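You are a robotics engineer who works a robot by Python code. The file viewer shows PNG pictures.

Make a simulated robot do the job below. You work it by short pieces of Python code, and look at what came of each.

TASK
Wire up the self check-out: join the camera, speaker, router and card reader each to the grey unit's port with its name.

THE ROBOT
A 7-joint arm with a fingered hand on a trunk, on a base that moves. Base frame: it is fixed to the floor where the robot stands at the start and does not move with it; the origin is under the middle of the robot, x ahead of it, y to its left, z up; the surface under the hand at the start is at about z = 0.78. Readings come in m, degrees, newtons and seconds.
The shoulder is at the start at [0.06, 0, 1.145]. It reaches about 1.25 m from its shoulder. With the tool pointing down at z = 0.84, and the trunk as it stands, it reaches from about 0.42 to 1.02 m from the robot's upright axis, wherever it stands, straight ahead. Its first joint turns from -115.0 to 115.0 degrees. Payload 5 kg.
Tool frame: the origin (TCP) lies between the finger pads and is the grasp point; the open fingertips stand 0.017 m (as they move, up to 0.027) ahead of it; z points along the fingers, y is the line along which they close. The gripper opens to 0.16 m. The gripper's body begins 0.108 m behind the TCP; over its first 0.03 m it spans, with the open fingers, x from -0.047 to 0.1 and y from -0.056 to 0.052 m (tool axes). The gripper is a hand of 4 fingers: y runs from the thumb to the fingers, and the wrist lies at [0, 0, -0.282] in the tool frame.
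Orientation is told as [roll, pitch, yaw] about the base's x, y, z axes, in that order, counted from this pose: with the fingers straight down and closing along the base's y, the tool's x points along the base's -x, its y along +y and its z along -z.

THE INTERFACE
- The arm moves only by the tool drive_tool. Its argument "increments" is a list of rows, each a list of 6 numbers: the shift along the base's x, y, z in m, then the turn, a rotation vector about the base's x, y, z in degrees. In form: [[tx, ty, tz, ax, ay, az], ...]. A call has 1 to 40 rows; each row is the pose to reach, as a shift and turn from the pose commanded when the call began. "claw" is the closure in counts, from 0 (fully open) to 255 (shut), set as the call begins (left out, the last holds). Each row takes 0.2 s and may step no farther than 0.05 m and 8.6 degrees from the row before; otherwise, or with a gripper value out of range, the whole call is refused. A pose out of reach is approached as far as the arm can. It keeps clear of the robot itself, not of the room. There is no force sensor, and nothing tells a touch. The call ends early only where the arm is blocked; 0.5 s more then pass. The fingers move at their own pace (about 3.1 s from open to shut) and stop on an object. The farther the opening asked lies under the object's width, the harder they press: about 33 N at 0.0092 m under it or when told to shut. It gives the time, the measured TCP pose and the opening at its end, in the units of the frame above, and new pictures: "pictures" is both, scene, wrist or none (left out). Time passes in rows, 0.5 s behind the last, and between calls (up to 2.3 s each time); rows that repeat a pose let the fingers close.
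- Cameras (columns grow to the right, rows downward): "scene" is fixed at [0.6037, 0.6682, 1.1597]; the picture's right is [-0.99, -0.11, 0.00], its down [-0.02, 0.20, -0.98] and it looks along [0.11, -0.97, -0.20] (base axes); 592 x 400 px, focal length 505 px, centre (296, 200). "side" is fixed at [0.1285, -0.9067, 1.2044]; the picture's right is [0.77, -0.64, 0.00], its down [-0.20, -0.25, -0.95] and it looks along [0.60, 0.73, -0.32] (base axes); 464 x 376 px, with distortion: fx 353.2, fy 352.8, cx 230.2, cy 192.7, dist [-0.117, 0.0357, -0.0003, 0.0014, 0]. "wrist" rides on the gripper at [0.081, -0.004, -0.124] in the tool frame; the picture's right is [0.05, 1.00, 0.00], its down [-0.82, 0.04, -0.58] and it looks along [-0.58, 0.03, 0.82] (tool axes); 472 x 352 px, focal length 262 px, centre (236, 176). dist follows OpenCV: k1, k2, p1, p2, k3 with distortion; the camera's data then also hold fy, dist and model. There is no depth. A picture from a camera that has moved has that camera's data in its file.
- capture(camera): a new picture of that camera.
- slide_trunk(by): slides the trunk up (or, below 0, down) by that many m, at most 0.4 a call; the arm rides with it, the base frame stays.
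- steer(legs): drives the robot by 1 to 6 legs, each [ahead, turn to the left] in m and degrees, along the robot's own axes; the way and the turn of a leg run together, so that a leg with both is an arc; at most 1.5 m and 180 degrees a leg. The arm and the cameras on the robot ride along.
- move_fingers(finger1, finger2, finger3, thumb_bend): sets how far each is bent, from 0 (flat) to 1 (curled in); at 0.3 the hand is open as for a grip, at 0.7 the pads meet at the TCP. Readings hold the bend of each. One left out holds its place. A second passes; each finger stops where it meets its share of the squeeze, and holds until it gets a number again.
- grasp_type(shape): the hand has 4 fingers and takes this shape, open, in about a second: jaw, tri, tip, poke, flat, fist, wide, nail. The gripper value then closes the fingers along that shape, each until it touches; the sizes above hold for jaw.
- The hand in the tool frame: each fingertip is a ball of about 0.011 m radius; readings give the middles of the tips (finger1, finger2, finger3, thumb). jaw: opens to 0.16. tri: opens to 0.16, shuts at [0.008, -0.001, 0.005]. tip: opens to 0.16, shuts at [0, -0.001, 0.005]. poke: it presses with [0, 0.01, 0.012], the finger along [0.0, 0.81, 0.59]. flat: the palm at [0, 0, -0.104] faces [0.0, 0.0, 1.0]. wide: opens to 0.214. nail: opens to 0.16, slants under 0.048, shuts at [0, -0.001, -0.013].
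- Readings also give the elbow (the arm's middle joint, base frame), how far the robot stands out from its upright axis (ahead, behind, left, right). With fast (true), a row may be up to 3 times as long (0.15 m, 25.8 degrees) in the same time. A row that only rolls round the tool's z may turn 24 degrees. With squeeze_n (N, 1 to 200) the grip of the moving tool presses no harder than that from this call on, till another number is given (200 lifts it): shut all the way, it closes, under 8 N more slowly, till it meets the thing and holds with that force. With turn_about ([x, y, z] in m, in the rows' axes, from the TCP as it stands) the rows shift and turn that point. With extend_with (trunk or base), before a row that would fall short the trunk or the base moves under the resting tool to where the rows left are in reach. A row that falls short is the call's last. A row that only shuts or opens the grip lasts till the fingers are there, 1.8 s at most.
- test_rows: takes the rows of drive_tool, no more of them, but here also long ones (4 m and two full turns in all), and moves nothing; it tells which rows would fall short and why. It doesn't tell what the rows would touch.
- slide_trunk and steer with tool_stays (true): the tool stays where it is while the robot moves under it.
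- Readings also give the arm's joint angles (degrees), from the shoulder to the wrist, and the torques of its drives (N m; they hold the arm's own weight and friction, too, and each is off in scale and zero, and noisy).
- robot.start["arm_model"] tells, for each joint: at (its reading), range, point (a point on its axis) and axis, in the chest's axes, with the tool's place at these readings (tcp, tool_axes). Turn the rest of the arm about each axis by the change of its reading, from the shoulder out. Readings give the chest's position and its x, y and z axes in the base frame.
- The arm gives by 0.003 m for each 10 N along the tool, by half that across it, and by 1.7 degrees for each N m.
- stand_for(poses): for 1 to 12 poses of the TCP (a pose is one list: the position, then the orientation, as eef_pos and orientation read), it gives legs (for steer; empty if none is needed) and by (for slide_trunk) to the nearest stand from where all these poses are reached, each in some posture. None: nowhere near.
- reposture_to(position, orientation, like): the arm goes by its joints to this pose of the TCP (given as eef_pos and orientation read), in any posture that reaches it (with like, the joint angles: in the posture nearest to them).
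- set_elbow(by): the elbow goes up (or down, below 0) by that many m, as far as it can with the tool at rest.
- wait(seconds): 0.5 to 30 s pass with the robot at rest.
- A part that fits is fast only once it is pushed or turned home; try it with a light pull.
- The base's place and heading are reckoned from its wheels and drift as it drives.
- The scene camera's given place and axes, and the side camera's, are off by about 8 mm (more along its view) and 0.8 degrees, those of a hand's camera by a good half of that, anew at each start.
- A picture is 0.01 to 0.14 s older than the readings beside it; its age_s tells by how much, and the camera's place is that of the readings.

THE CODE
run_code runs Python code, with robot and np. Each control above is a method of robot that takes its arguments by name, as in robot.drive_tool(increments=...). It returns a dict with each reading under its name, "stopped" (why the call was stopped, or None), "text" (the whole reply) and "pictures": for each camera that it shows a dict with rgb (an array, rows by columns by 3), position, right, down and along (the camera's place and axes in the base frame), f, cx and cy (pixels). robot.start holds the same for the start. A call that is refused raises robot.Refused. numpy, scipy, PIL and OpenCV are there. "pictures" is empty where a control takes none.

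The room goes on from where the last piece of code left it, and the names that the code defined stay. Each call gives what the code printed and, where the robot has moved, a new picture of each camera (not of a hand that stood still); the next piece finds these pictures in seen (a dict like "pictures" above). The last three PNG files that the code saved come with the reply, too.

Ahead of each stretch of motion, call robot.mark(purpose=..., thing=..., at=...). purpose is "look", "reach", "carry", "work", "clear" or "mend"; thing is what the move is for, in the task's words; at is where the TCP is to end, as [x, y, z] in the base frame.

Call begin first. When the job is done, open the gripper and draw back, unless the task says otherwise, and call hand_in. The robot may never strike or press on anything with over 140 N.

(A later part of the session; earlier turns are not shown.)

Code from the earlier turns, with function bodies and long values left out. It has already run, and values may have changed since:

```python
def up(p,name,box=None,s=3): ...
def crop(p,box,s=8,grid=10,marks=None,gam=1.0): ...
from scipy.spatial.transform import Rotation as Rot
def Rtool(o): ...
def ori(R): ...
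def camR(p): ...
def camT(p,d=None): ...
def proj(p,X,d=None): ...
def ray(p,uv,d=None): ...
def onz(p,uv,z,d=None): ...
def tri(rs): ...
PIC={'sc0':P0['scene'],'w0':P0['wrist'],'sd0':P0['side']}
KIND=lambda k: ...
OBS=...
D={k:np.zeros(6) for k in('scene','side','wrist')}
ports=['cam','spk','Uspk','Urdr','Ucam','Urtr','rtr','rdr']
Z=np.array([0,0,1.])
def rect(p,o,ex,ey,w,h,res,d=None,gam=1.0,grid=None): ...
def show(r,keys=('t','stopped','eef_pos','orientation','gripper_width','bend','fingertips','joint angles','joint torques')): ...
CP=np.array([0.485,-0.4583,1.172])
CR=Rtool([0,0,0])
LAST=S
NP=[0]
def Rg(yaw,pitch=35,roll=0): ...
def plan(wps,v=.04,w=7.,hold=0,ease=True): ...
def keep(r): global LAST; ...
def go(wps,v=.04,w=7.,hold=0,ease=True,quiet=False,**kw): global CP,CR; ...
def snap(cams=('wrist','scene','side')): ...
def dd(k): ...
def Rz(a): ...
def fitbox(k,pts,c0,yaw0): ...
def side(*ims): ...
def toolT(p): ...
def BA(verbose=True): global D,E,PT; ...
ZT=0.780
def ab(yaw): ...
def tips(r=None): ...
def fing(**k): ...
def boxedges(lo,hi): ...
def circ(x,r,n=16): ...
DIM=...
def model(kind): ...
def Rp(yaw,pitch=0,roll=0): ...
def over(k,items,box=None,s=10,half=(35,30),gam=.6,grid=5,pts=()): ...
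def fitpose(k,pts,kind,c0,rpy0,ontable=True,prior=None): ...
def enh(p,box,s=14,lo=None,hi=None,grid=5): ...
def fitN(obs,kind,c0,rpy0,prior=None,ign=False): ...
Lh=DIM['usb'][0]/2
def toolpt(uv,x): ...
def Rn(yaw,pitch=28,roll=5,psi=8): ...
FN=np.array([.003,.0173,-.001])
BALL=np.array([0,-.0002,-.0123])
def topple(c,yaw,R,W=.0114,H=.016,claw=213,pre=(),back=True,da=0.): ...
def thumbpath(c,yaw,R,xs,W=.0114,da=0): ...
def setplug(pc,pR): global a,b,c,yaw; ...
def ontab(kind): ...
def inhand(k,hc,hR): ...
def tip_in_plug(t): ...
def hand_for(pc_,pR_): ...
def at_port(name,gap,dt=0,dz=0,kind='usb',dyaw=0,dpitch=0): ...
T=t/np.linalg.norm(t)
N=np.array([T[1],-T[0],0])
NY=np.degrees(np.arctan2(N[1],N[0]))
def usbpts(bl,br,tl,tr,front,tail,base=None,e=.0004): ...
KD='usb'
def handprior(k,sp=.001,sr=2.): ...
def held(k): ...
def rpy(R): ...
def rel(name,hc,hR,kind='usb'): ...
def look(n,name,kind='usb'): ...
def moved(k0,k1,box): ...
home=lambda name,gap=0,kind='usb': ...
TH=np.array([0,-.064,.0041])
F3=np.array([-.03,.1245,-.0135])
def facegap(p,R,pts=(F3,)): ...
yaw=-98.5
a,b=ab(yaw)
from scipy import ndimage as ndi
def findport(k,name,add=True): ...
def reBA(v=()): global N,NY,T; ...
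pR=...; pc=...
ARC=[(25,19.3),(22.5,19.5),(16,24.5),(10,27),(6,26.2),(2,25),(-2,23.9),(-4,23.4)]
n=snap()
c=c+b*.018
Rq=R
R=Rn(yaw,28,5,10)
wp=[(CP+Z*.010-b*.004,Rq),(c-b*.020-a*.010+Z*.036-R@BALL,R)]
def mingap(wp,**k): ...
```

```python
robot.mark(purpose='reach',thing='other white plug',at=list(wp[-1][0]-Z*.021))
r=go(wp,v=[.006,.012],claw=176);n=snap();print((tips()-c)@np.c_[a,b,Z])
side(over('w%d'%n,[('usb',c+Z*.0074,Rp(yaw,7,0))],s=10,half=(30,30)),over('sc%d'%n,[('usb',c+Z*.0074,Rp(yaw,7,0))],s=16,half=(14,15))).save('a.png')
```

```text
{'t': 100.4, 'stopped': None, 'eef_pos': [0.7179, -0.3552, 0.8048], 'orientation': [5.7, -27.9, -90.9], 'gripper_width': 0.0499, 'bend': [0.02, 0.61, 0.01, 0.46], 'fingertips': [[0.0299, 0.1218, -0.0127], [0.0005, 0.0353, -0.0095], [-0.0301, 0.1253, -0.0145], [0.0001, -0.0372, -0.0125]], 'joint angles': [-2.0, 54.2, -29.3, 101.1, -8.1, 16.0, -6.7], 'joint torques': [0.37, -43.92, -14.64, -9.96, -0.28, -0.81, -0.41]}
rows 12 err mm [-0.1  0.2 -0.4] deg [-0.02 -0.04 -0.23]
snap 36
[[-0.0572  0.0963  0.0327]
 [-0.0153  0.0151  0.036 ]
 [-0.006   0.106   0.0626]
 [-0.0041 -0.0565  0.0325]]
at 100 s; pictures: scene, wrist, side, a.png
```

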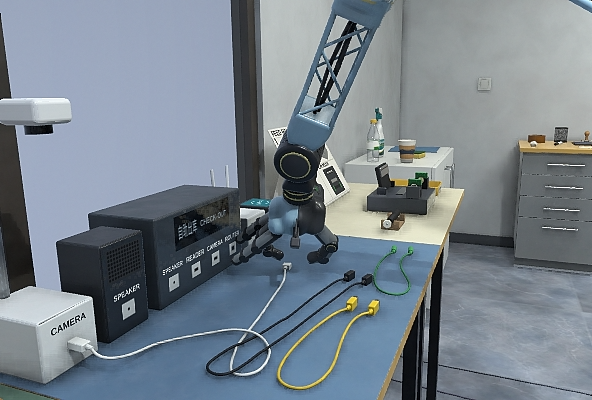

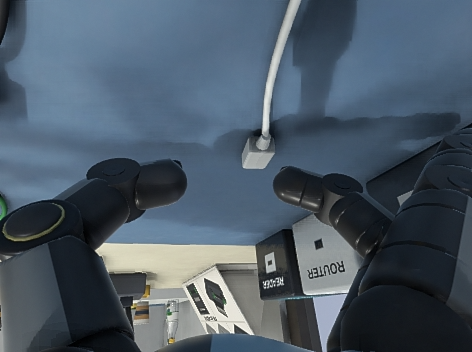

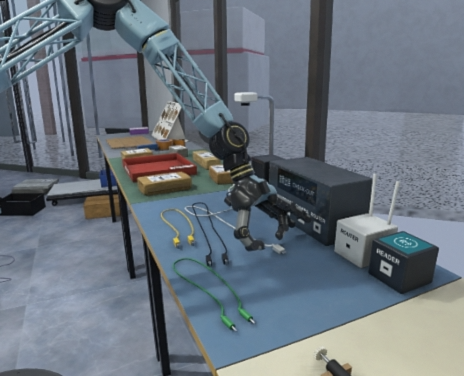

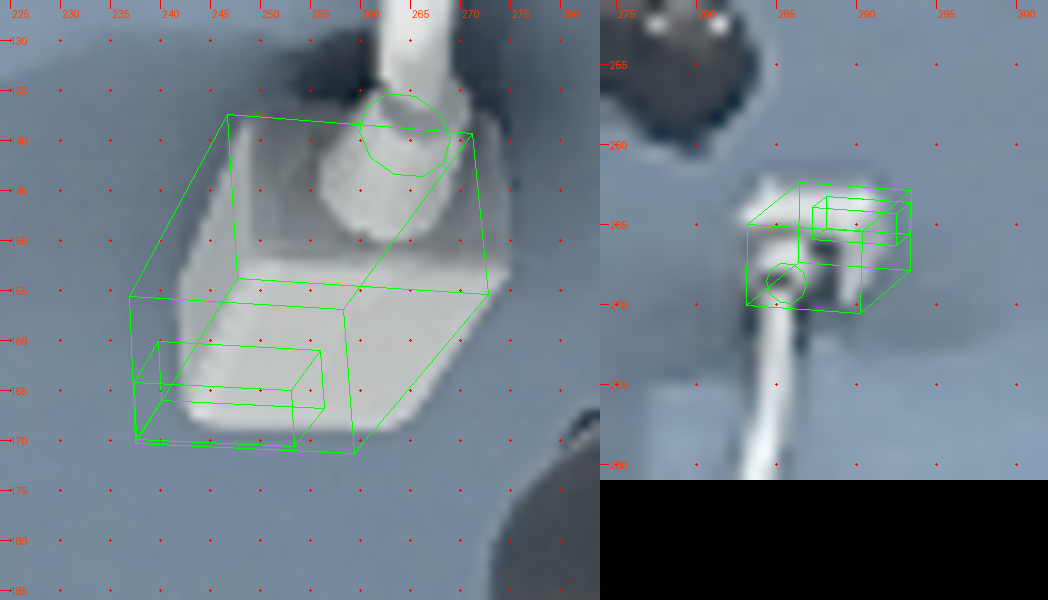

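```python
pc,pR=fitN({'w36':{(1,1,1):(264.7,169.4),(1,-1,1):(241.8,168.8),(-1,1,1):(275.6,153),(-1,-1,1):(248.8,151.8),(-1,1,-1):(274.5,137),(-1,-1,-1):(248.3,136),('p',-Lh,0,0):(262.3,144.5)}},'usb',c+Z*.007,[yaw,7,0],prior=ontab('usb'))
setplug(pc,pR);R=Rn(yaw,29,5,8)
p=c-b*.0135-a*.0105+Z*.0150-R@BALL;print(facegap(p,R))
r=go([(p+Z*.012,R),(p,R)],v=.004,claw=178,hold=1);print((tips()-c)@np.c_[a,b,Z]);n=snap()
up(PIC['w%d'%n],'a.png',(130,120,380,230),4)
```

```text
[  0.7371  -0.3597   0.7876 -92.9422   7.5522   1.8965] sd [0.2 0.7 0.4 0.7 0.8 1. ] [-0.1  0.3  0.5 -0.2 -0.5  0.7  0.9  0.7 -0.8 -0.3  0.7 -1.1 -0.7 -0.3  0.1]
[0.021]
{'t': 102.3, 'stopped': None, 'eef_pos': [0.7264, -0.3559, 0.786], 'orientation': [5.7, -29.1, -87.8], 'gripper_width': 0.0491, 'bend': [0.02, 0.61, 0.01, 0.44], 'fingertips': [[0.0299, 0.1218, -0.0127], [0.0002, 0.0349, -0.011], [-0.0301, 0.1253, -0.0145], [-0.0003, -0.0372, -0.0145]], 'joint angles': [-2.7, 56.6, -29.7, 100.7, -9.0, 13.0, -7.0], 'joint torques': [0.49, -44.03, -14.32, -10.0, -0.18, -0.87, -0.35]}
rows 9 err mm [ 0.6 -1.6  1.7] deg [-0.22  0.   -0.1 ]
[[-0.052   0.1051  0.0131]
 [-0.0134  0.022   0.0185]
 [-0.0011  0.113   0.0441]
 [-0.0047 -0.0496  0.0155]]
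snap 37
at 102 s; pictures: scene, wrist, side, a.png
```

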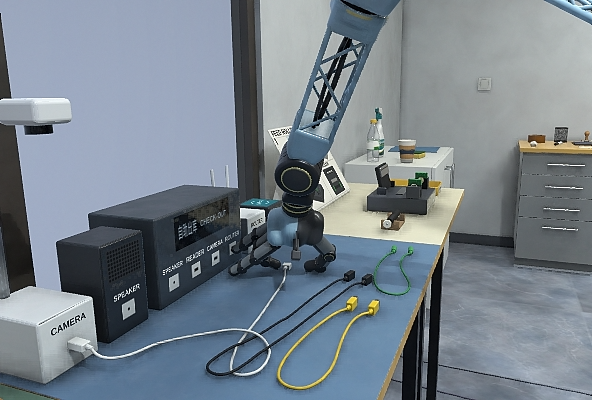

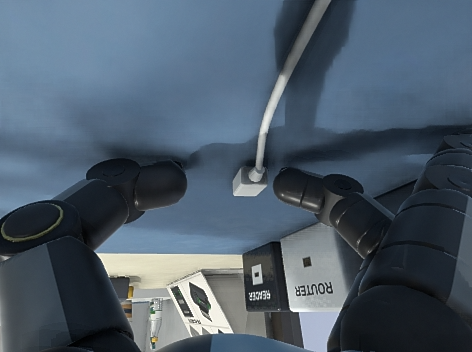

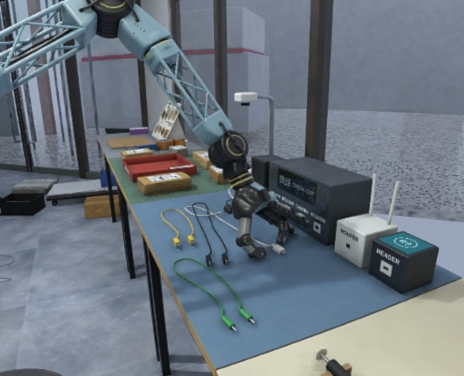

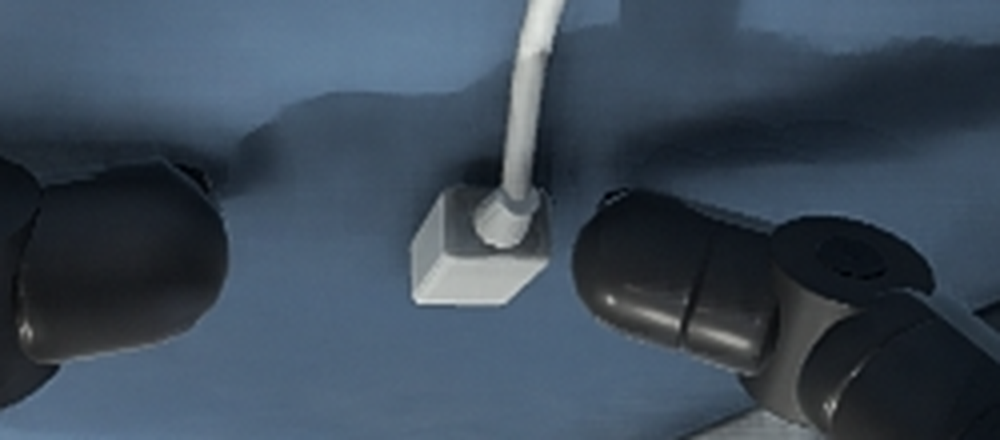

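```python
r=go([(CP-Z*.001,R)],claw=224,hold=3);print((tips()-c)@np.c_[a,b,Z]);n=snap()
crop(PIC['w%d'%n],(195,150,270,205),12,5,gam=.6).save('a.png')
```

```text
{'t': 103.6, 'stopped': None, 'eef_pos': [0.7262, -0.3537, 0.7831], 'orientation': [5.7, -29.0, -87.7], 'gripper_width': 0.0222, 'bend': [0.03, 0.71, 0.03, 0.54], 'fingertips': [[0.0295, 0.1207, -0.012], [-0.0002, 0.0192, -0.0132], [-0.0297, 0.1235, -0.014], [0.0002, -0.0256, -0.0156]], 'joint angles': [-2.7, 56.7, -29.6, 100.7, -9.0, 12.8, -6.9], 'joint torques': [0.69, -43.85, -13.74, -8.86, -0.06, -0.77, -0.49]}
rows 4 err mm [ 0.4  0.6 -0.2] deg [-0.12  0.01  0.  ]
[[-0.0535  0.1038  0.0097]
 [-0.0141  0.0059  0.0164]
 [-0.0033  0.111   0.0404]
 [-0.0094 -0.0387  0.0144]]
snap 38
at 104 s; pictures: scene, wrist, side, a.png
```

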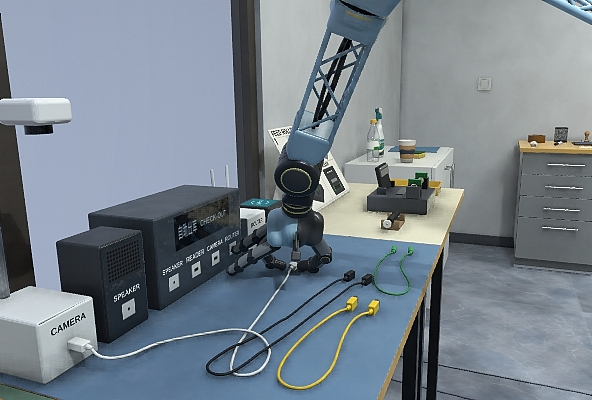

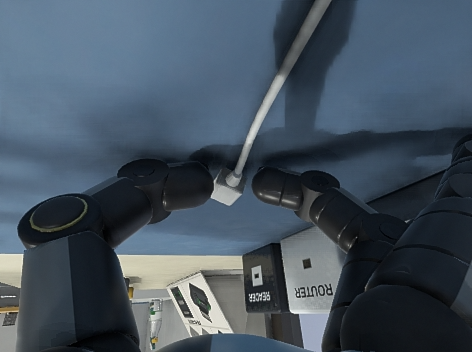

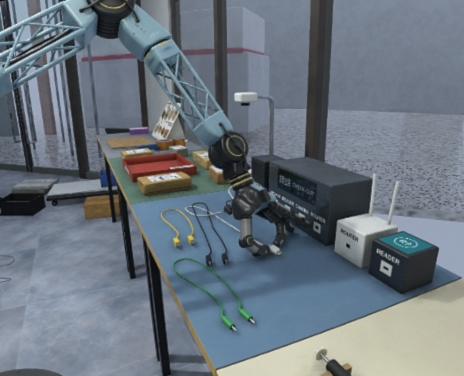

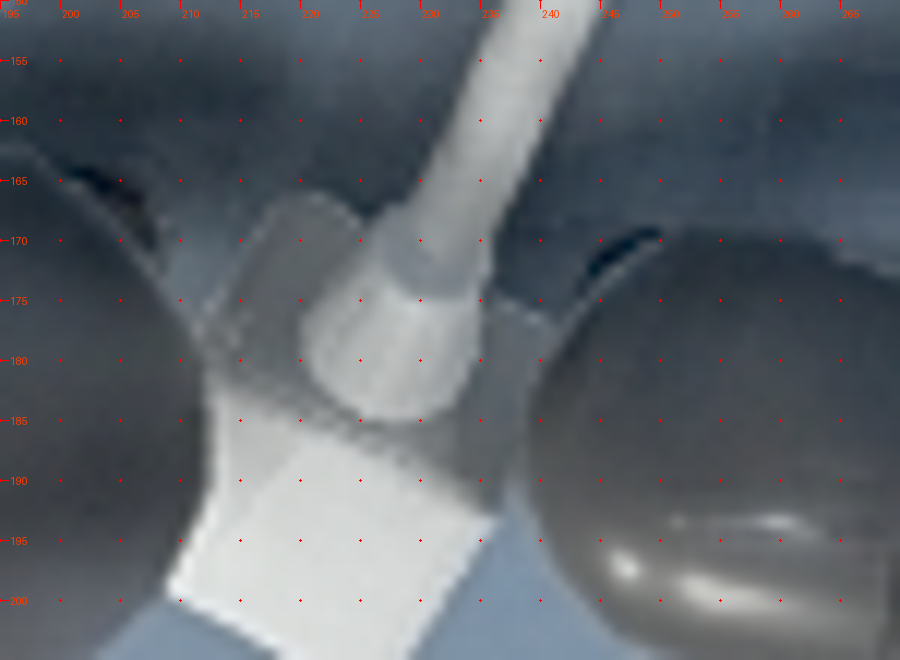

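```python
robot.mark(purpose='mend',thing='let the white plug drop flat again',at=list(CP+b*.006))
r=go([(CP+b*.0065+Z*.001,R)],v=.003,claw=208,hold=1);print((tips()-c)@np.c_[a,b,Z]);n=snap()
crop(PIC['w%d'%n],(190,150,275,215),11,5,gam=.6).save('a.png')
```

```text
{'t': 105.9, 'stopped': None, 'eef_pos': [0.7316, -0.3547, 0.7847], 'orientation': [5.5, -29.1, -87.6], 'gripper_width': 0.031, 'bend': [0.01, 0.68, 0.0, 0.52], 'fingertips': [[0.0309, 0.1253, -0.015], [-0.0001, 0.0252, -0.0126], [-0.0296, 0.1245, -0.0151], [-0.0005, -0.0293, -0.014]], 'joint angles': [-2.6, 56.9, -29.5, 99.7, -8.9, 13.7, -7.0], 'joint torques': [-0.03, -43.24, -14.31, -10.15, -0.22, -0.98, -0.46]}
rows 5 err mm [-0.7 -0.   0.4] deg [-0.23  0.18  0.01]
[[-0.0561  0.1133  0.0132]
 [-0.014   0.0173  0.0178]
 [-0.0034  0.1174  0.0427]
 [-0.0068 -0.0366  0.0147]]
snap 39
at 106 s; pictures: scene, wrist, side, a.png
```

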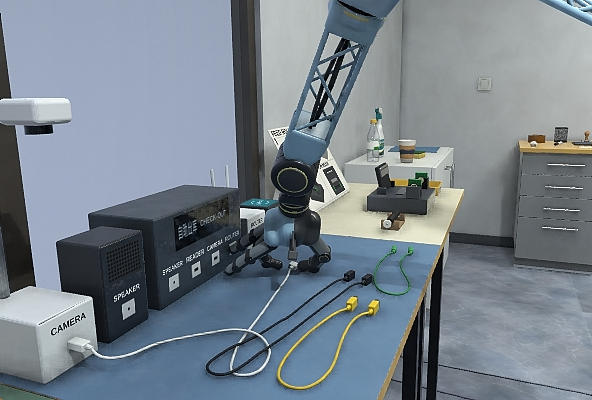

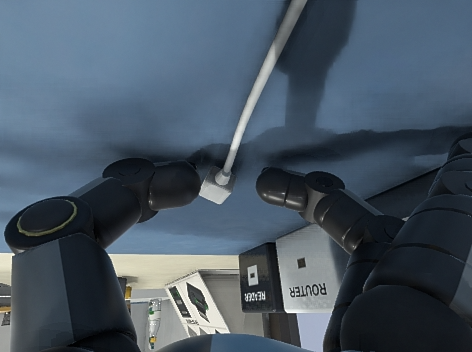

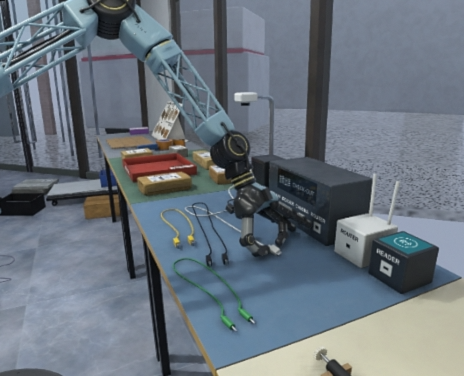

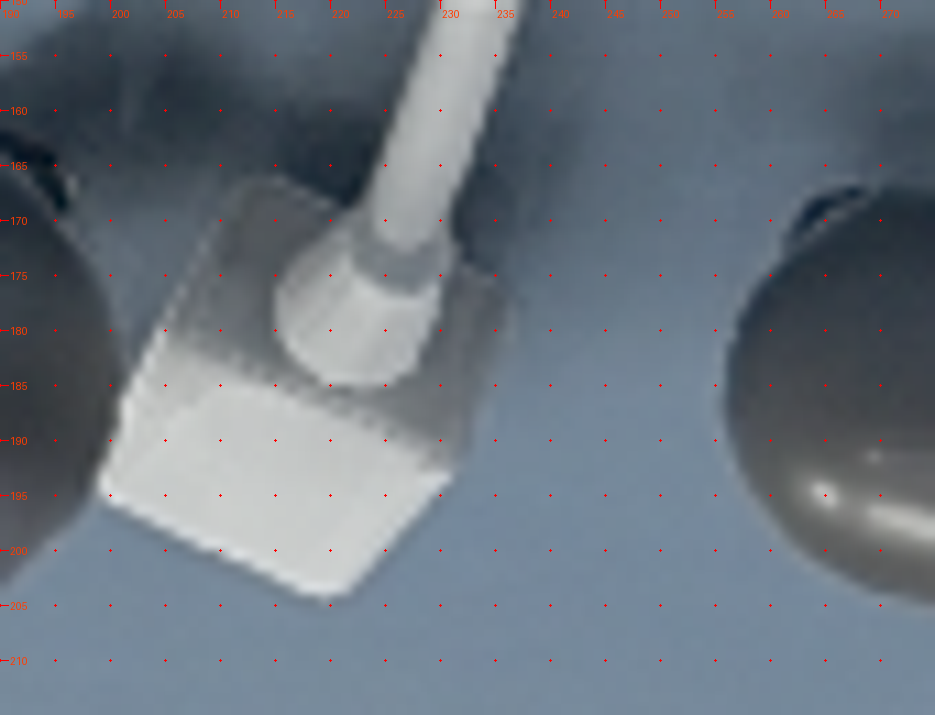

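```python
pc,pR=fitN({'w39':{(1,1,1):(220,205.2),(1,-1,1):(198.5,195),(-1,1,1):(231.5,193),(-1,-1,1):(205,180.5),(-1,1,-1):(237.5,177),(-1,-1,-1):(212.5,164.5),('p',-Lh,0,0):(221.8,178.7)}},'usb',c+Z*.009-b*.015,[yaw,7,25],prior=ontab('usb'))
print((pc-c)@np.c_[a,b,Z],(tips()-pc)@pR,facegap(CP,CR))
side(over('w39',[('usb',pc,pR)],s=9,half=(25,28)),over('sc39',[('usb',pc,pR)],s=16,half=(14,15)),over('sd39',[('usb',pc,pR)],s=16,half=(14,15))).save('a.png')
```

```text
[  0.7241  -0.36     0.7893 -97.8509   5.0322  23.3618] sd [0.1 0.9 0.3 0.6 0.7 0.9] [ 0.8  0.7 -1.2  0.3 -0.9  0.4 -0.3  0.8  1.  -1.1  0.5 -0.3  0.  -0.2 -0.7]
[ 0.001  -0.013   0.0093] [[-0.0677  0.1102 -0.0498]
 [-0.0183  0.0293 -0.0051]
 [-0.0184  0.1315 -0.0221]
 [-0.0062 -0.0203  0.0141]] [0.014]
at 106 s; pictures: a.png
```

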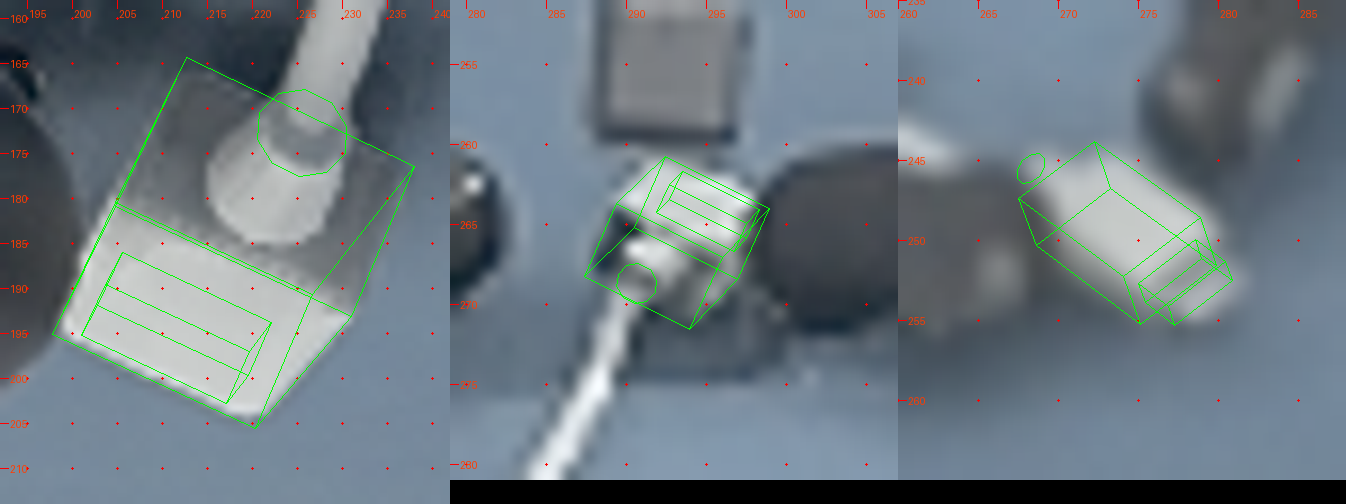

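```python
setplug(pc,pR);R=Rn(yaw,28,5,10)
p=c+b*.0005-a*.0095+Z*.022-R@BALL;print(facegap(p,R))
robot.mark(purpose='reach',thing='other white plug',at=list(p-Z*.006))
go([(p,R)],v=.004,quiet=True)
r=go([(CP,R)],claw=236,hold=1,quiet=True);n=snap();im=crop(PIC['w%d'%n],(195,140,265,210),9,5,gam=.6)
r=go([(p-Z*.0062+b*.001,R)],v=.002,hold=1);print((tips()-c)@np.c_[a,b,Z]);n=snap()
side(im,crop(PIC['w%d'%n],(195,140,265,210),9,5,gam=.6)).save('a.png')
```

```text
[0.018]
snap 40
{'t': 110.0, 'stopped': None, 'eef_pos': [0.7284, -0.3569, 0.7873], 'orientation': [5.7, -28.2, -90.4], 'gripper_width': 0.0104, 'bend': [0.04, 0.73, 0.06, 0.57], 'fingertips': [[0.0301, 0.1219, -0.0126], [-0.0001, 0.0145, -0.0122], [-0.0301, 0.1187, -0.0097], [0.0002, -0.0185, -0.0147]], 'joint angles': [-1.9, 56.6, -29.1, 99.2, -7.8, 15.7, -6.0], 'joint torques': [0.44, -41.84, -12.69, -8.69, -0.08, -0.86, -0.41]}
rows 6 err mm [ 0.2 -0.4  2.3] deg [-0.32 -0.03  0.12]
[[-0.057   0.1179  0.0148]
 [-0.0116  0.0161  0.0193]
 [-0.0026  0.1221  0.0404]
 [-0.0072 -0.0167  0.0185]]
snap 41
at 110 s; pictures: scene, wrist, side, a.png
```

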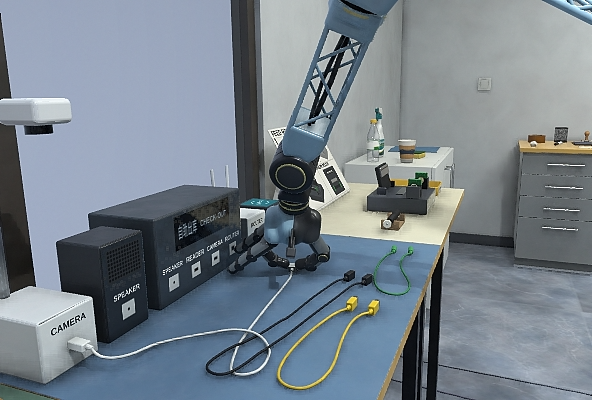

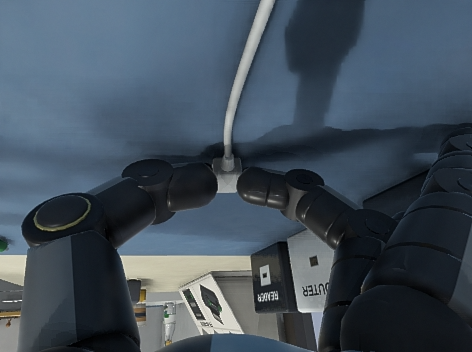

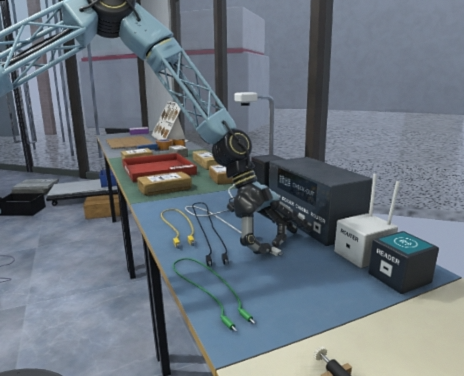

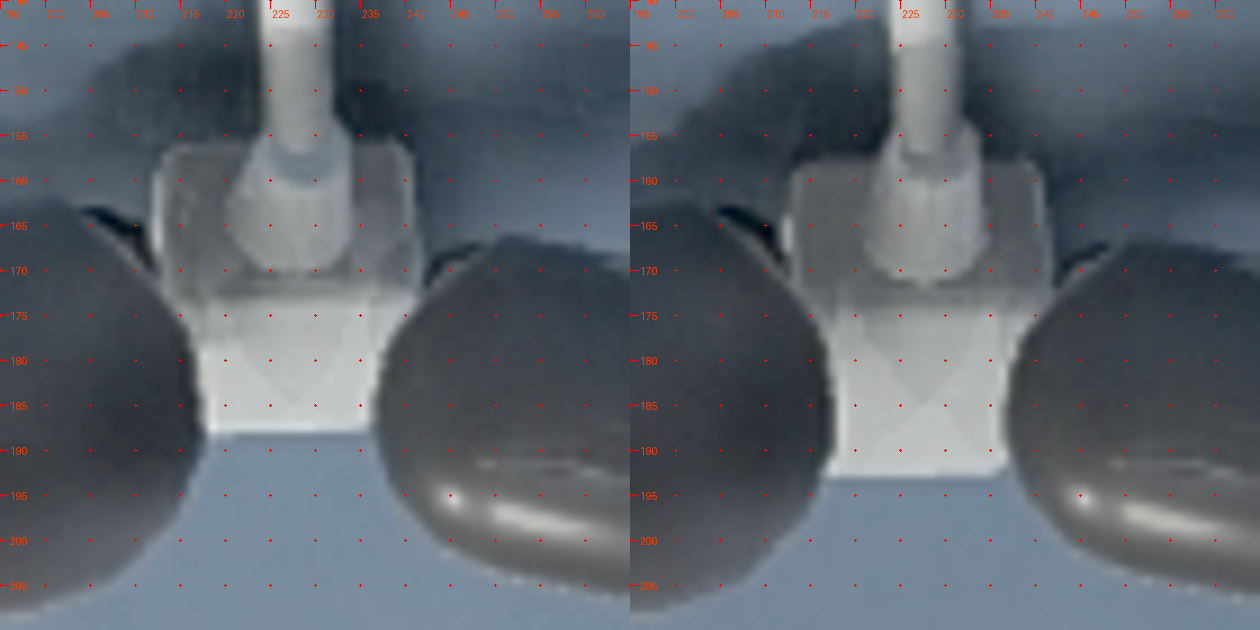

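```python
for k,o in(('w40',usbpts((212.3,156),(241.3,155.5),(212.5,173.3),(242.5,172.8),188.2,(228.6,156.3),(227.5,164.3))),('w41',usbpts((212.5,157.7),(241.3,157.5),(212.5,173.5),(242.3,173.3),193.1,(228.3,155.5),(227.7,165)))):
    q=fitN({k:o},'usb',c+Z*.007,[yaw+8,3,0],prior=ontab('usb'));h,Hr=inhand(k,*q);print(h,ori(Hr.T),(np.array([[0,.0145,-.012],[0,-.0185,-.014],[0,.008,0]])-h)@Hr)
```

```text
[  0.7269  -0.3628   0.7873 -89.6301   5.1125   0.6734] sd [0.4 0.9 0.4 1.7 0.8 1.1] [ 2.2  0.1 -1.5  1.   2.2 -1.  -1.9 -0.4 -1.4 -0.8  1.3 -0.3 -1.   1.4]
[-0.0031 -0.0027  0.0051] [  4.8748 -33.3112  -0.6006] [[-0.0126  0.0158  0.0137]
 [-0.0125 -0.0173  0.0131]
 [-0.0058  0.0103  0.0033]]
[  0.7279  -0.3605   0.7866 -89.2706  -2.6867   1.4108] sd [0.4 0.6 0.3 1.5 0.8 1.1] [ 1.8 -0.4 -1.2  0.2  1.7 -0.7 -1.1 -0.3  0.2 -0.5  0.8 -0.7 -0.5  0.7]
[-0.0035 -0.0024  0.0018] [  3.989  -25.5267  -0.6207] [[-0.0095  0.016   0.0119]
 [-0.0097 -0.017   0.0117]
 [-0.0042  0.0103  0.0007]]
at 110 s; pictures: none, as the robot has not moved
```

```python
go([(CP+Z*.0047,R)],v=.003,quiet=True)
robot.mark(purpose='carry',thing='other white plug to the CAMERA port of the unit',at=list(PT['Ucam']-N*.02))
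p=CP.copy()
rows=[[0]*6]*4+plan([(p+Z*.012,R),(p+Z*.04-b*.004,R)],v=[.005,.01])
r=robot.drive_tool(increments=rows,claw=255,squeeze_n=28);CP=p+Z*.04-b*.004;keep(r);show(r)
fing(finger1=0.0,finger3=0.0);n=snap()
side(enh(PIC['w%d'%n],(203,138,253,202),11,25,140),over('sc%d'%n,[('usb',)+(CP+R@np.array([-.003,-.0025,.004]),R@Rtool([0,-30,0]).T)],s=16,half=(14,15)),over('sd%d'%n,[('usb',)+(CP+R@np.array([-.003,-.0025,.004]),R@Rtool([0,-30,0]).T)],s=16,half=(14,15))).save('a.png')
```

```text
{'t': 113.6, 'stopped': None, 'eef_pos': [0.7248, -0.3565, 0.8306], 'orientation': [5.6, -28.2, -90.5], 'gripper_width': 0.0068, 'bend': [0.22, 0.73, 0.21, 0.58], 'fingertips': [[0.0298, 0.1007, 0.0007], [-0.001, 0.0133, -0.0125], [-0.0302, 0.1019, 0.0014], [0.0002, -0.0198, -0.0129]], 'joint angles': [-2.3, 52.2, -29.6, 100.8, -8.7, 18.1, -7.2], 'joint torques': [1.07, -42.93, -13.98, -11.21, -0.17, -0.77, -0.55]}
114.6 0.1315 [0.02, 0.73, 0.01, 0.58] [[0.0299, 0.1234, -0.0151], [0.0006, 0.013, -0.0107], [-0.0298, 0.1252, -0.0162], [0.0002, -0.0198, -0.0129]] [0.7248, -0.3566, 0.8305] [5.6, -28.2, -90.5]
snap 42
at 115 s; pictures: scene, wrist, side, a.png
```

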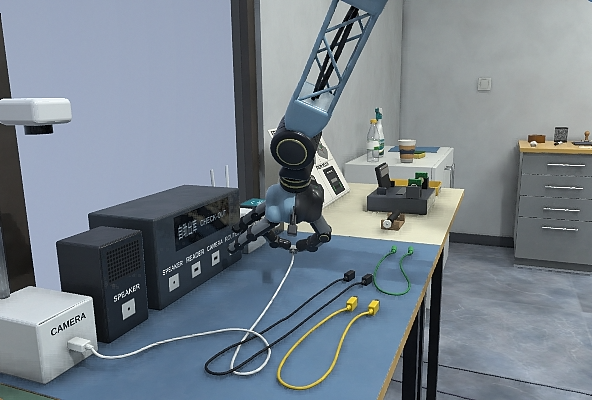

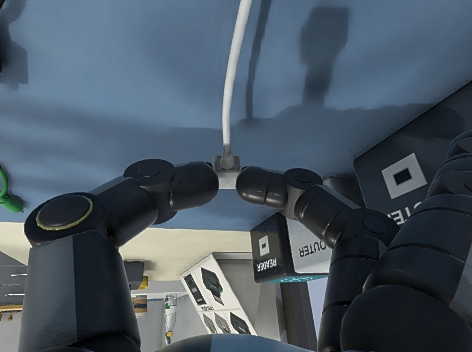

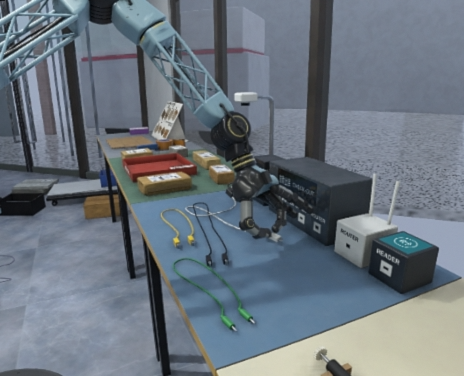

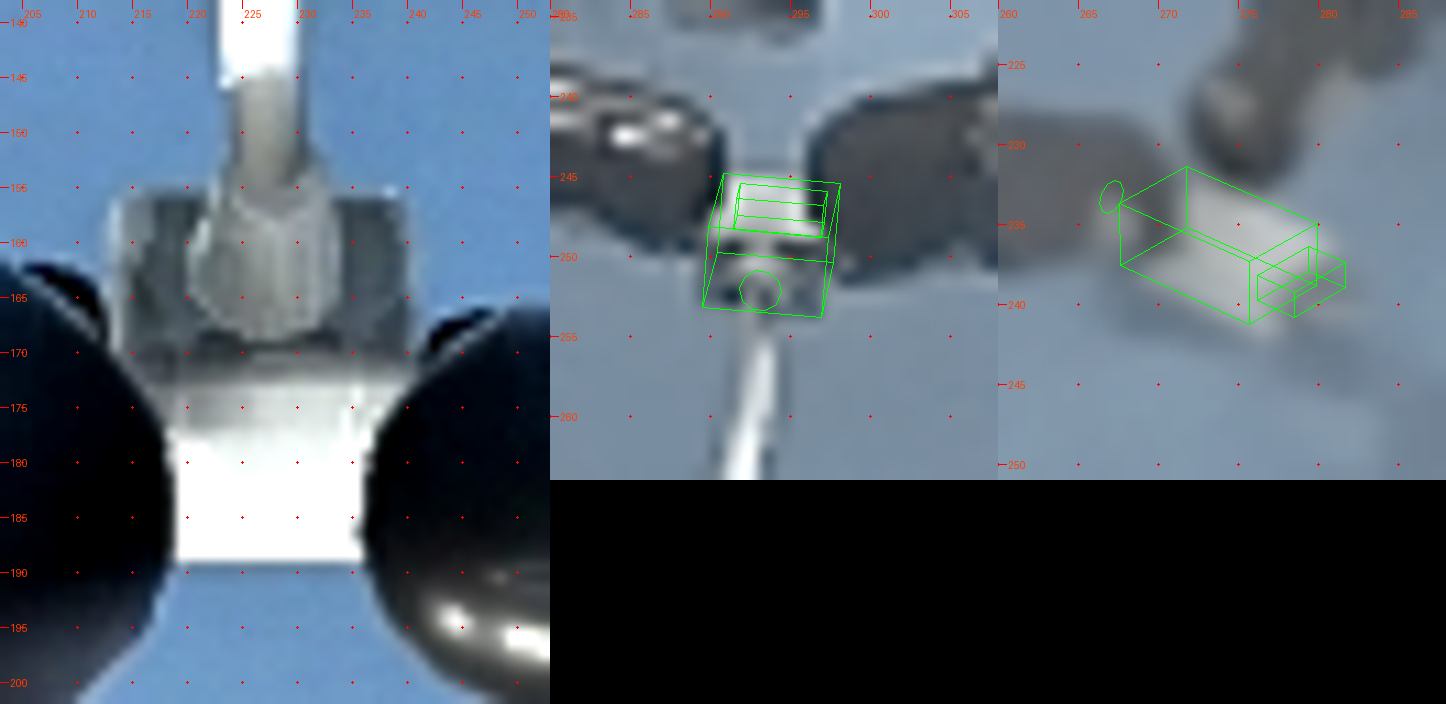

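```python
o=usbpts((212.7,155),(240.6,155.3),(212.6,171.6),(241.1,171.2),189.1,(226.8,153.8),(227,162.7))
hc,hR=fitN({'w42':o,'sc42':{(-1,0,0):(293,251.2)},'sd42':{(1,-1,-1):(276.7,242.4),(1,1,1):(281,236.3)}},'usb',CP,[-88,0,1])
HC,HR=inhand('w42',hc,hR);print(HC,ori(HR.T));print(tip_in_plug(LAST['fingertips']))
for dy in(0,4,5,6):print(dy,facegap(*at_port('Ucam',0,dyaw=dy),(LAST['fingertips'][2],LAST['fingertips'][1],LAST['fingertips'][3],[-.03,.107,-.034],[-.03,.08,-.062])))
```

```text
[  0.7236  -0.3632   0.826  -88.2173   0.4033   1.7906] sd [0.4 0.8 0.4 1.4 0.8 1. ] [ 1.   0.6 -1.4  0.1  0.9 -1.3 -0.9 -0.5 -0.5  0.6  1.6 -0.5 -0.3 -0.2  0.4  0.2 -1.4  0.2 -1.4]
[-0.0044 -0.0027  0.0066] [  3.553  -28.6093  -1.3694]
[[-0.0412  0.1255  0.0095]
 [-0.0127  0.0149  0.0137]
 [ 0.0106  0.126   0.0391]
 [-0.0133 -0.018   0.014 ]]
0 [0.003, 0.026, 0.027, 0.011, 0.024]
4 [0.012, 0.027, 0.025, 0.019, 0.03]
5 [0.014, 0.027, 0.025, 0.02, 0.031]
6 [0.016, 0.028, 0.025, 0.022, 0.032]
at 115 s; pictures: none, as the robot has not moved
```

```python
wp=[hand_for(np.array([.745,-.34,.842]),Rp(-62)),hand_for(PT['Ucam']-N*.085+Z*.012,Rp(-25)),at_port('Ucam',.035,dz=.003,dyaw=4,dt=-.0003),at_port('Ucam',.021,dyaw=5,dt=-.0003)]
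g=mingap(wp,v=[.025,.02,.015,.008],w=6);print(g);assert g>.018
r=go(wp,v=[.025,.02,.015,.008],w=6);n=snap();rel('Ucam',*held('w%d'%n))
look(n,'Ucam').save('a.png')
```

```text
0.021
{'t': 118.5, 'stopped': None, 'eef_pos': [0.8434, -0.3063, 0.8236], 'orientation': [3.6, -28.8, -12.6], 'gripper_width': 0.1331, 'bend': [0.01, 0.73, 0.0, 0.58], 'fingertips': [[0.0296, 0.1264, -0.0172], [0.0006, 0.013, -0.0107], [-0.0297, 0.1262, -0.0165], [0.0002, -0.0198, -0.0129]], 'joint angles': [42.0, 54.1, 25.2, 94.6, -48.5, 10.4, -63.7], 'joint torques': [0.04, -45.71, 1.21, -12.67, -0.09, -1.5, -0.44]}
rows 17 err mm [-0.3 -0.7  0.6] deg [-0.   -0.2  -0.13]
snap 43
tip to port N,T,Z mm [-14.    0.5   0.6] yaw,pitch,roll [ 4.8 -0.3 -0.1]
at 119 s; pictures: scene, wrist, side, a.png
```

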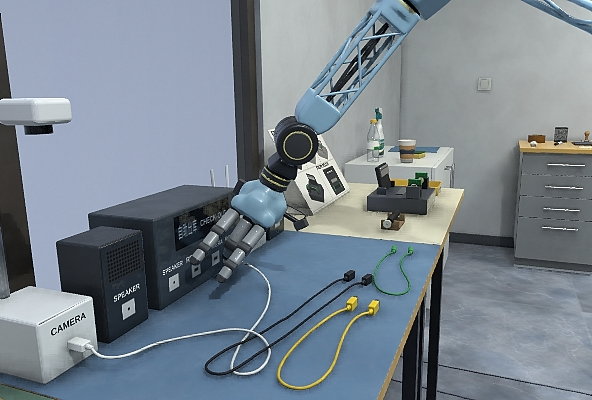

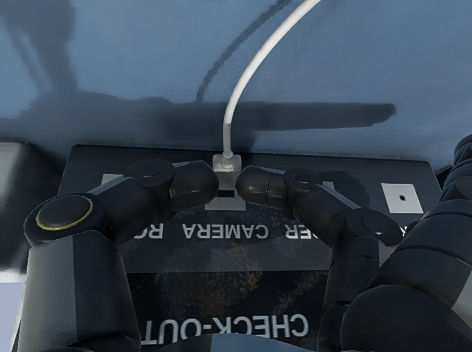

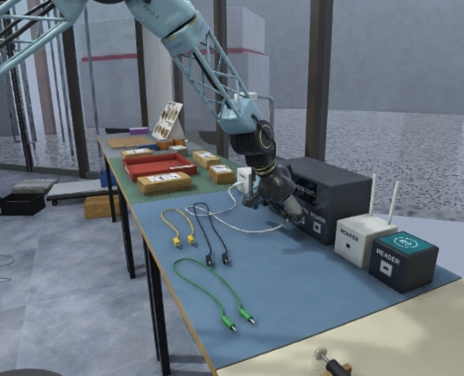

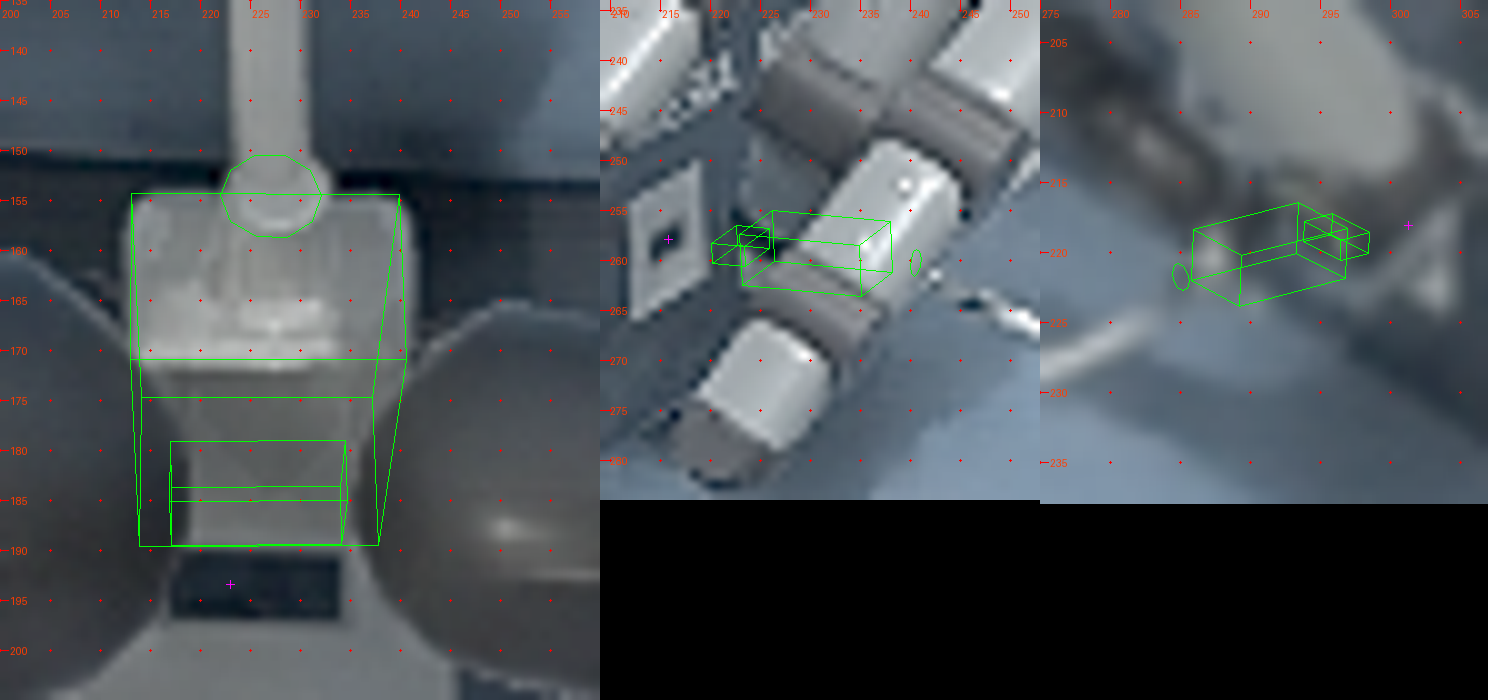

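```python
def aim(k,name,uv,kind='usb'):
    c_,v=ray(PIC[k],uv,D['wrist']);X=c_+v*((PT[name]-c_)@N)/(v@N);hc,hR=held(k)
    tip=hc+hR[:,0]*(DIM[kind][0]/2+DIM[kind][3]);e=(tip-X)@np.c_[N,T,Z];print('tip - slot N,T,Z mm',np.round(e*1e3,1),'slot - model',np.round((X-PT[name])@np.c_[T,Z]*1e3,1));return e
findport('w43','Uspk');OBS['w43']['Ucam']=(225.4,193.7)
e=aim('w43','Ucam',(225.4,193.7))
p=CP-T*(e[1]-.0003)-Z*e[2];p_touch=p-N*e[0]
robot.mark(purpose='work',thing='press the white plug home in the CAMERA port',at=list(p_touch+N*.0075))
r=go([(p_touch-N*.005,CR),(p_touch+N*.006,CR)],v=[.004,.002],hold=1);n=snap()
def peek(n,lo=20,hi=125): return enh(PIC['w%d'%n],(200,135,255,205),8,lo,hi)
def err(): print('short by N,T,Z',np.round((CP-LAST['eef_pos'])@np.c_[N,T,Z]*1e3,1))
err();side(peek(43),peek(n)).save('a.png')
```

```text
w43 Uspk off T,Z mm 1.9 -0.3 size 4.5 x 4.3 [402.4 198. ]
tip - slot N,T,Z mm [-14.   -1.3   0.4] slot - model [1.8 0.1]
{'t': 120.8, 'stopped': None, 'eef_pos': [0.8625, -0.3093, 0.821], 'orientation': [3.5, -28.7, -12.7], 'gripper_width': 0.133, 'bend': [0.01, 0.73, 0.0, 0.58], 'fingertips': [[0.0296, 0.1264, -0.0172], [0.0006, 0.013, -0.0107], [-0.0297, 0.1262, -0.0165], [0.0002, -0.0198, -0.0129]], 'joint angles': [42.1, 55.9, 26.7, 91.3, -48.1, 12.8, -64.8], 'joint torques': [-1.14, -47.85, 4.24, -14.23, -0.1, -2.65, -0.38]}
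rows 11 err mm [-0.9  0.3 -1.5] deg [-0.07 -0.08 -0.28]
snap 44
short by N,T,Z [ 1.  -0.1  1.5]
at 121 s; pictures: scene, wrist, side, a.png
```

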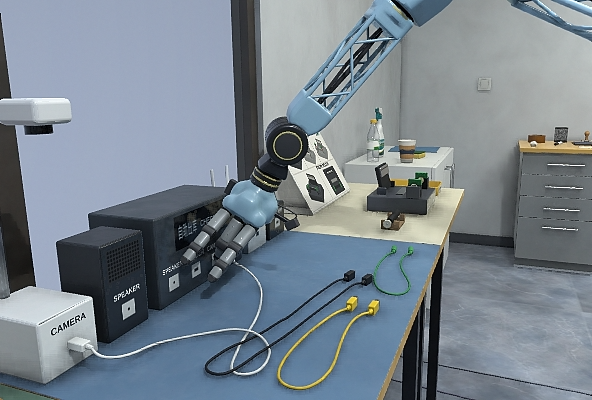

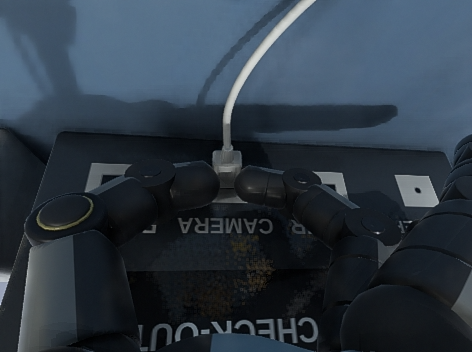

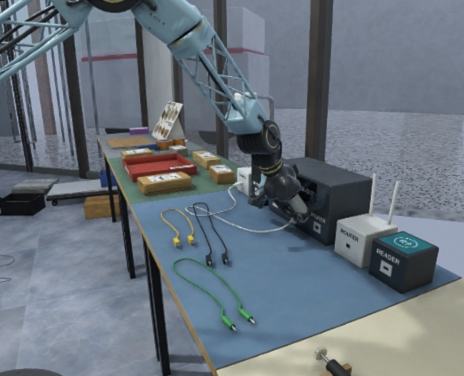

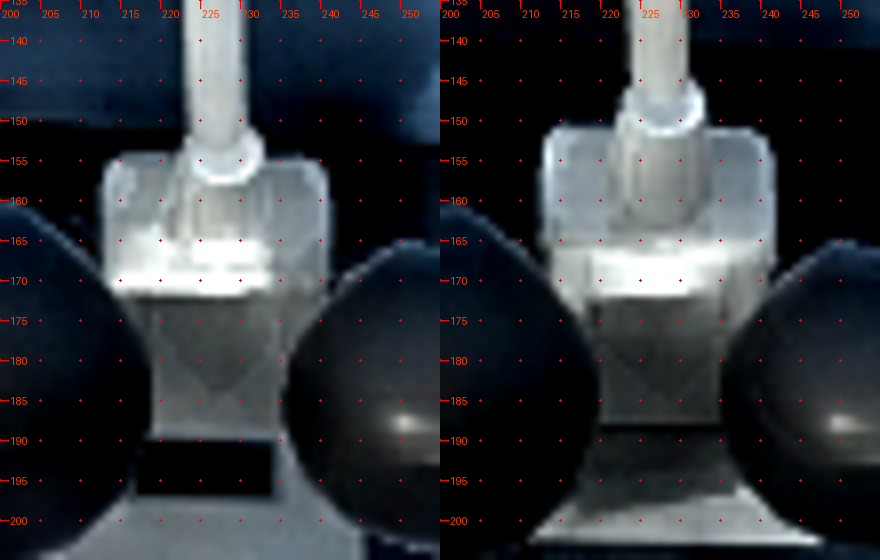

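```python
o=usbpts((212.5,150.3),(241.7,151),(212.3,166.3),(242,166.5),187.8,(227.7,148),(227.3,157.7))
hc,hR=held('w44');hc,hR=fitN({'w44':o},'usb',hc,rpy(hR),prior=lambda c_,R_:[((c_+R_[:,0]*.021-PT['Ucam'])@Z)/.0007]);rel('Ucam',hc,hR)
HC,HR=inhand('w44',hc,hR);print(HC,ori(HR.T),tip_in_plug(LAST['fingertips']),facegap(np.array(LAST['eef_pos']),CR))
r=go([(CP-N*.001,CR)],squeeze_n=45,quiet=True)
fing(finger2=0.82,thumb_bend=0.72);n=snap()
side(peek(44),peek(n)).save('a.png')
```

```text
[  0.8603  -0.3112   0.8191 -11.5199  -2.8477   0.7306] sd [1.3 0.4 0.6 1.5 0.9 1.1] [ 1.2 -0.1 -1.1 -0.5  0.7 -0.4 -0.5 -0.  -0.7 -0.1  0.9 -0.2  0.1  1.5]
tip to port N,T,Z mm [-3.3  1.2  1. ] yaw,pitch,roll [ 4.6 -2.8  0.7]
[ 0.0016 -0.0025  0.0011] [  2.566  -25.9458  -0.7241] [[-0.0341  0.1284  0.0094]
 [-0.0044  0.015   0.0117]
 [ 0.0195  0.1275  0.0347]
 [-0.0048 -0.0179  0.0125]] [0.014]
122.9 0.1249 [0.01, 0.74, 0.0, 0.75] [[0.0296, 0.1264, -0.0172], [-0.0002, 0.0091, -0.0061], [-0.0297, 0.1262, -0.0165], [-0.0005, -0.0094, 0.0039]] [0.8593, -0.3126, 0.8245] [3.2, -28.7, -12.7]
snap 45
at 124 s; pictures: scene, wrist, side, a.png
```

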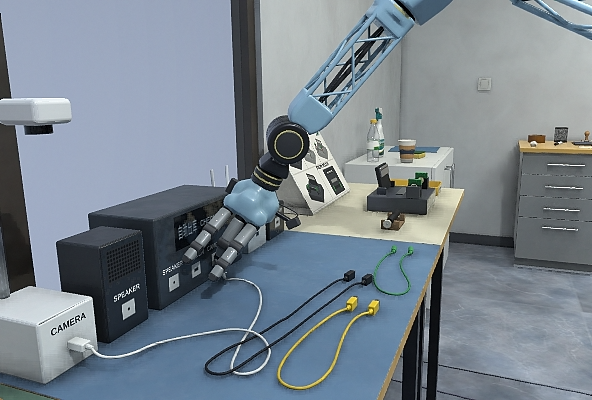

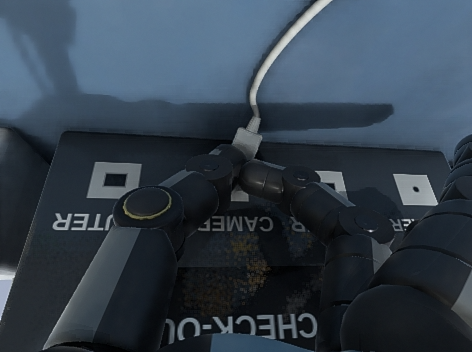

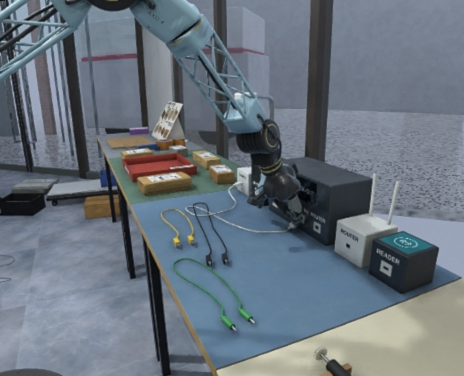

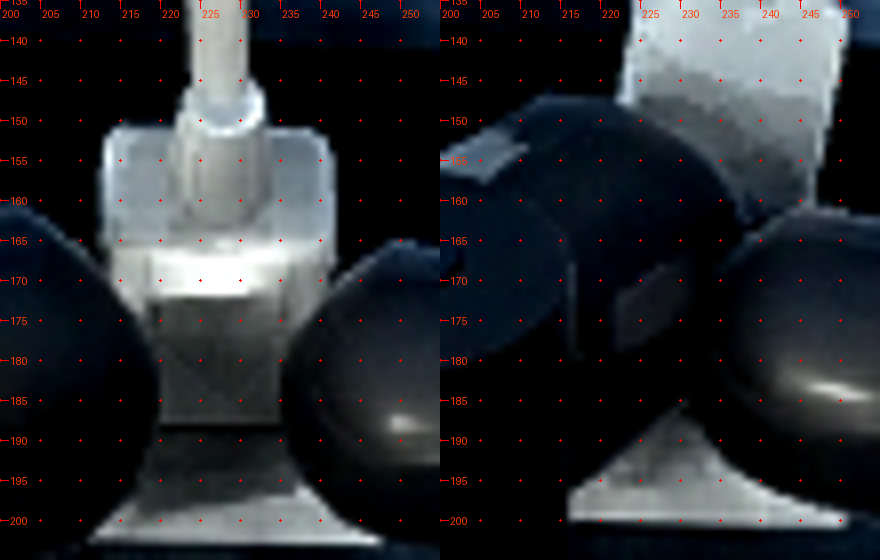

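```python
import inspect
print(NP, CP, ori(CR) if 'ori' in globals() else None)
print(BALL,TH,F3,FN,ARC,KD,Lh,DIM)
print(LAST['text'])
```

```text
[45] [ 0.8624 -0.3094  0.8225] [  3.553  -28.6093 -12.4494]
[ 0.     -0.0002 -0.0123] [ 0.     -0.064   0.0041] [-0.03    0.1245 -0.0135] [ 0.003   0.0173 -0.001 ] [(25, 19.3), (22.5, 19.5), (16, 24.5), (10, 27), (6, 26.2), (2, 25), (-2, 23.9), (-4, 23.4)] usb 0.0135 {'usb': (0.027, 0.016, 0.0112, 0.0075, 0.012, 0.0045), 'eth': (0.027, 0.017, 0.013, 0.012, 0.0117, 0.008), 'jack': (0.028, 0.012, 0.012, 0.014, 0.0035, 0.0035)}
t: 122.9
eef_pos: [0.8593, -0.3126, 0.8245]
orientation: [3.2, -28.7, -12.7]
gripper_width: 0.1249
shape: fingers
bend: [0.01, 0.74, 0.0, 0.75]
fingertips: [[0.0296, 0.1264, -0.0172], [-0.0002, 0.0091, -0.0061], [-0.0297, 0.1262, -0.0165], [-0.0005, -0.0094, 0.0039]]
joint angles: [42.2, 55.6, 26.5, 91.6, -48.1, 12.7, -64.7]
joint torques: [-5.27, -43.85, 6.12, -13.71, 0.14, -3.34, -0.34]
elbow: [0.3947, -0.2761, 1.3923]
trunk travel left (down, up): [-0.5, 0.49]
robot x, y, heading: [-0.0018, -0.0005, -0.1]
stands out: [0.918, 0.31, 0.35, 0.378]
chest position: [0.0003, -0.0008, 1.1433]
chest axes: [[1.0, 0.0, 0.0004], [0.0, 1.0, 0.0002], [-0.0004, -0.0002, 1.0]]
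at 124 s; pictures: none, as the robot has not moved
```

View /tmp

```text
4.0K	/tmp
```

```python
n=snap()
side(crop(PIC['w%d'%n],(190,100,290,210),8,10,gam=.7)).save('a.png')
side(crop(PIC['sc%d'%n],(185,245,255,300),12,5,gam=.7)).save('b.png')
side(crop(PIC['sd%d'%n],(265,200,320,245),16,5,gam=.7)).save('c.png')
```

```text
snap 46
at 124 s; pictures: a.png, b.png, c.png
```

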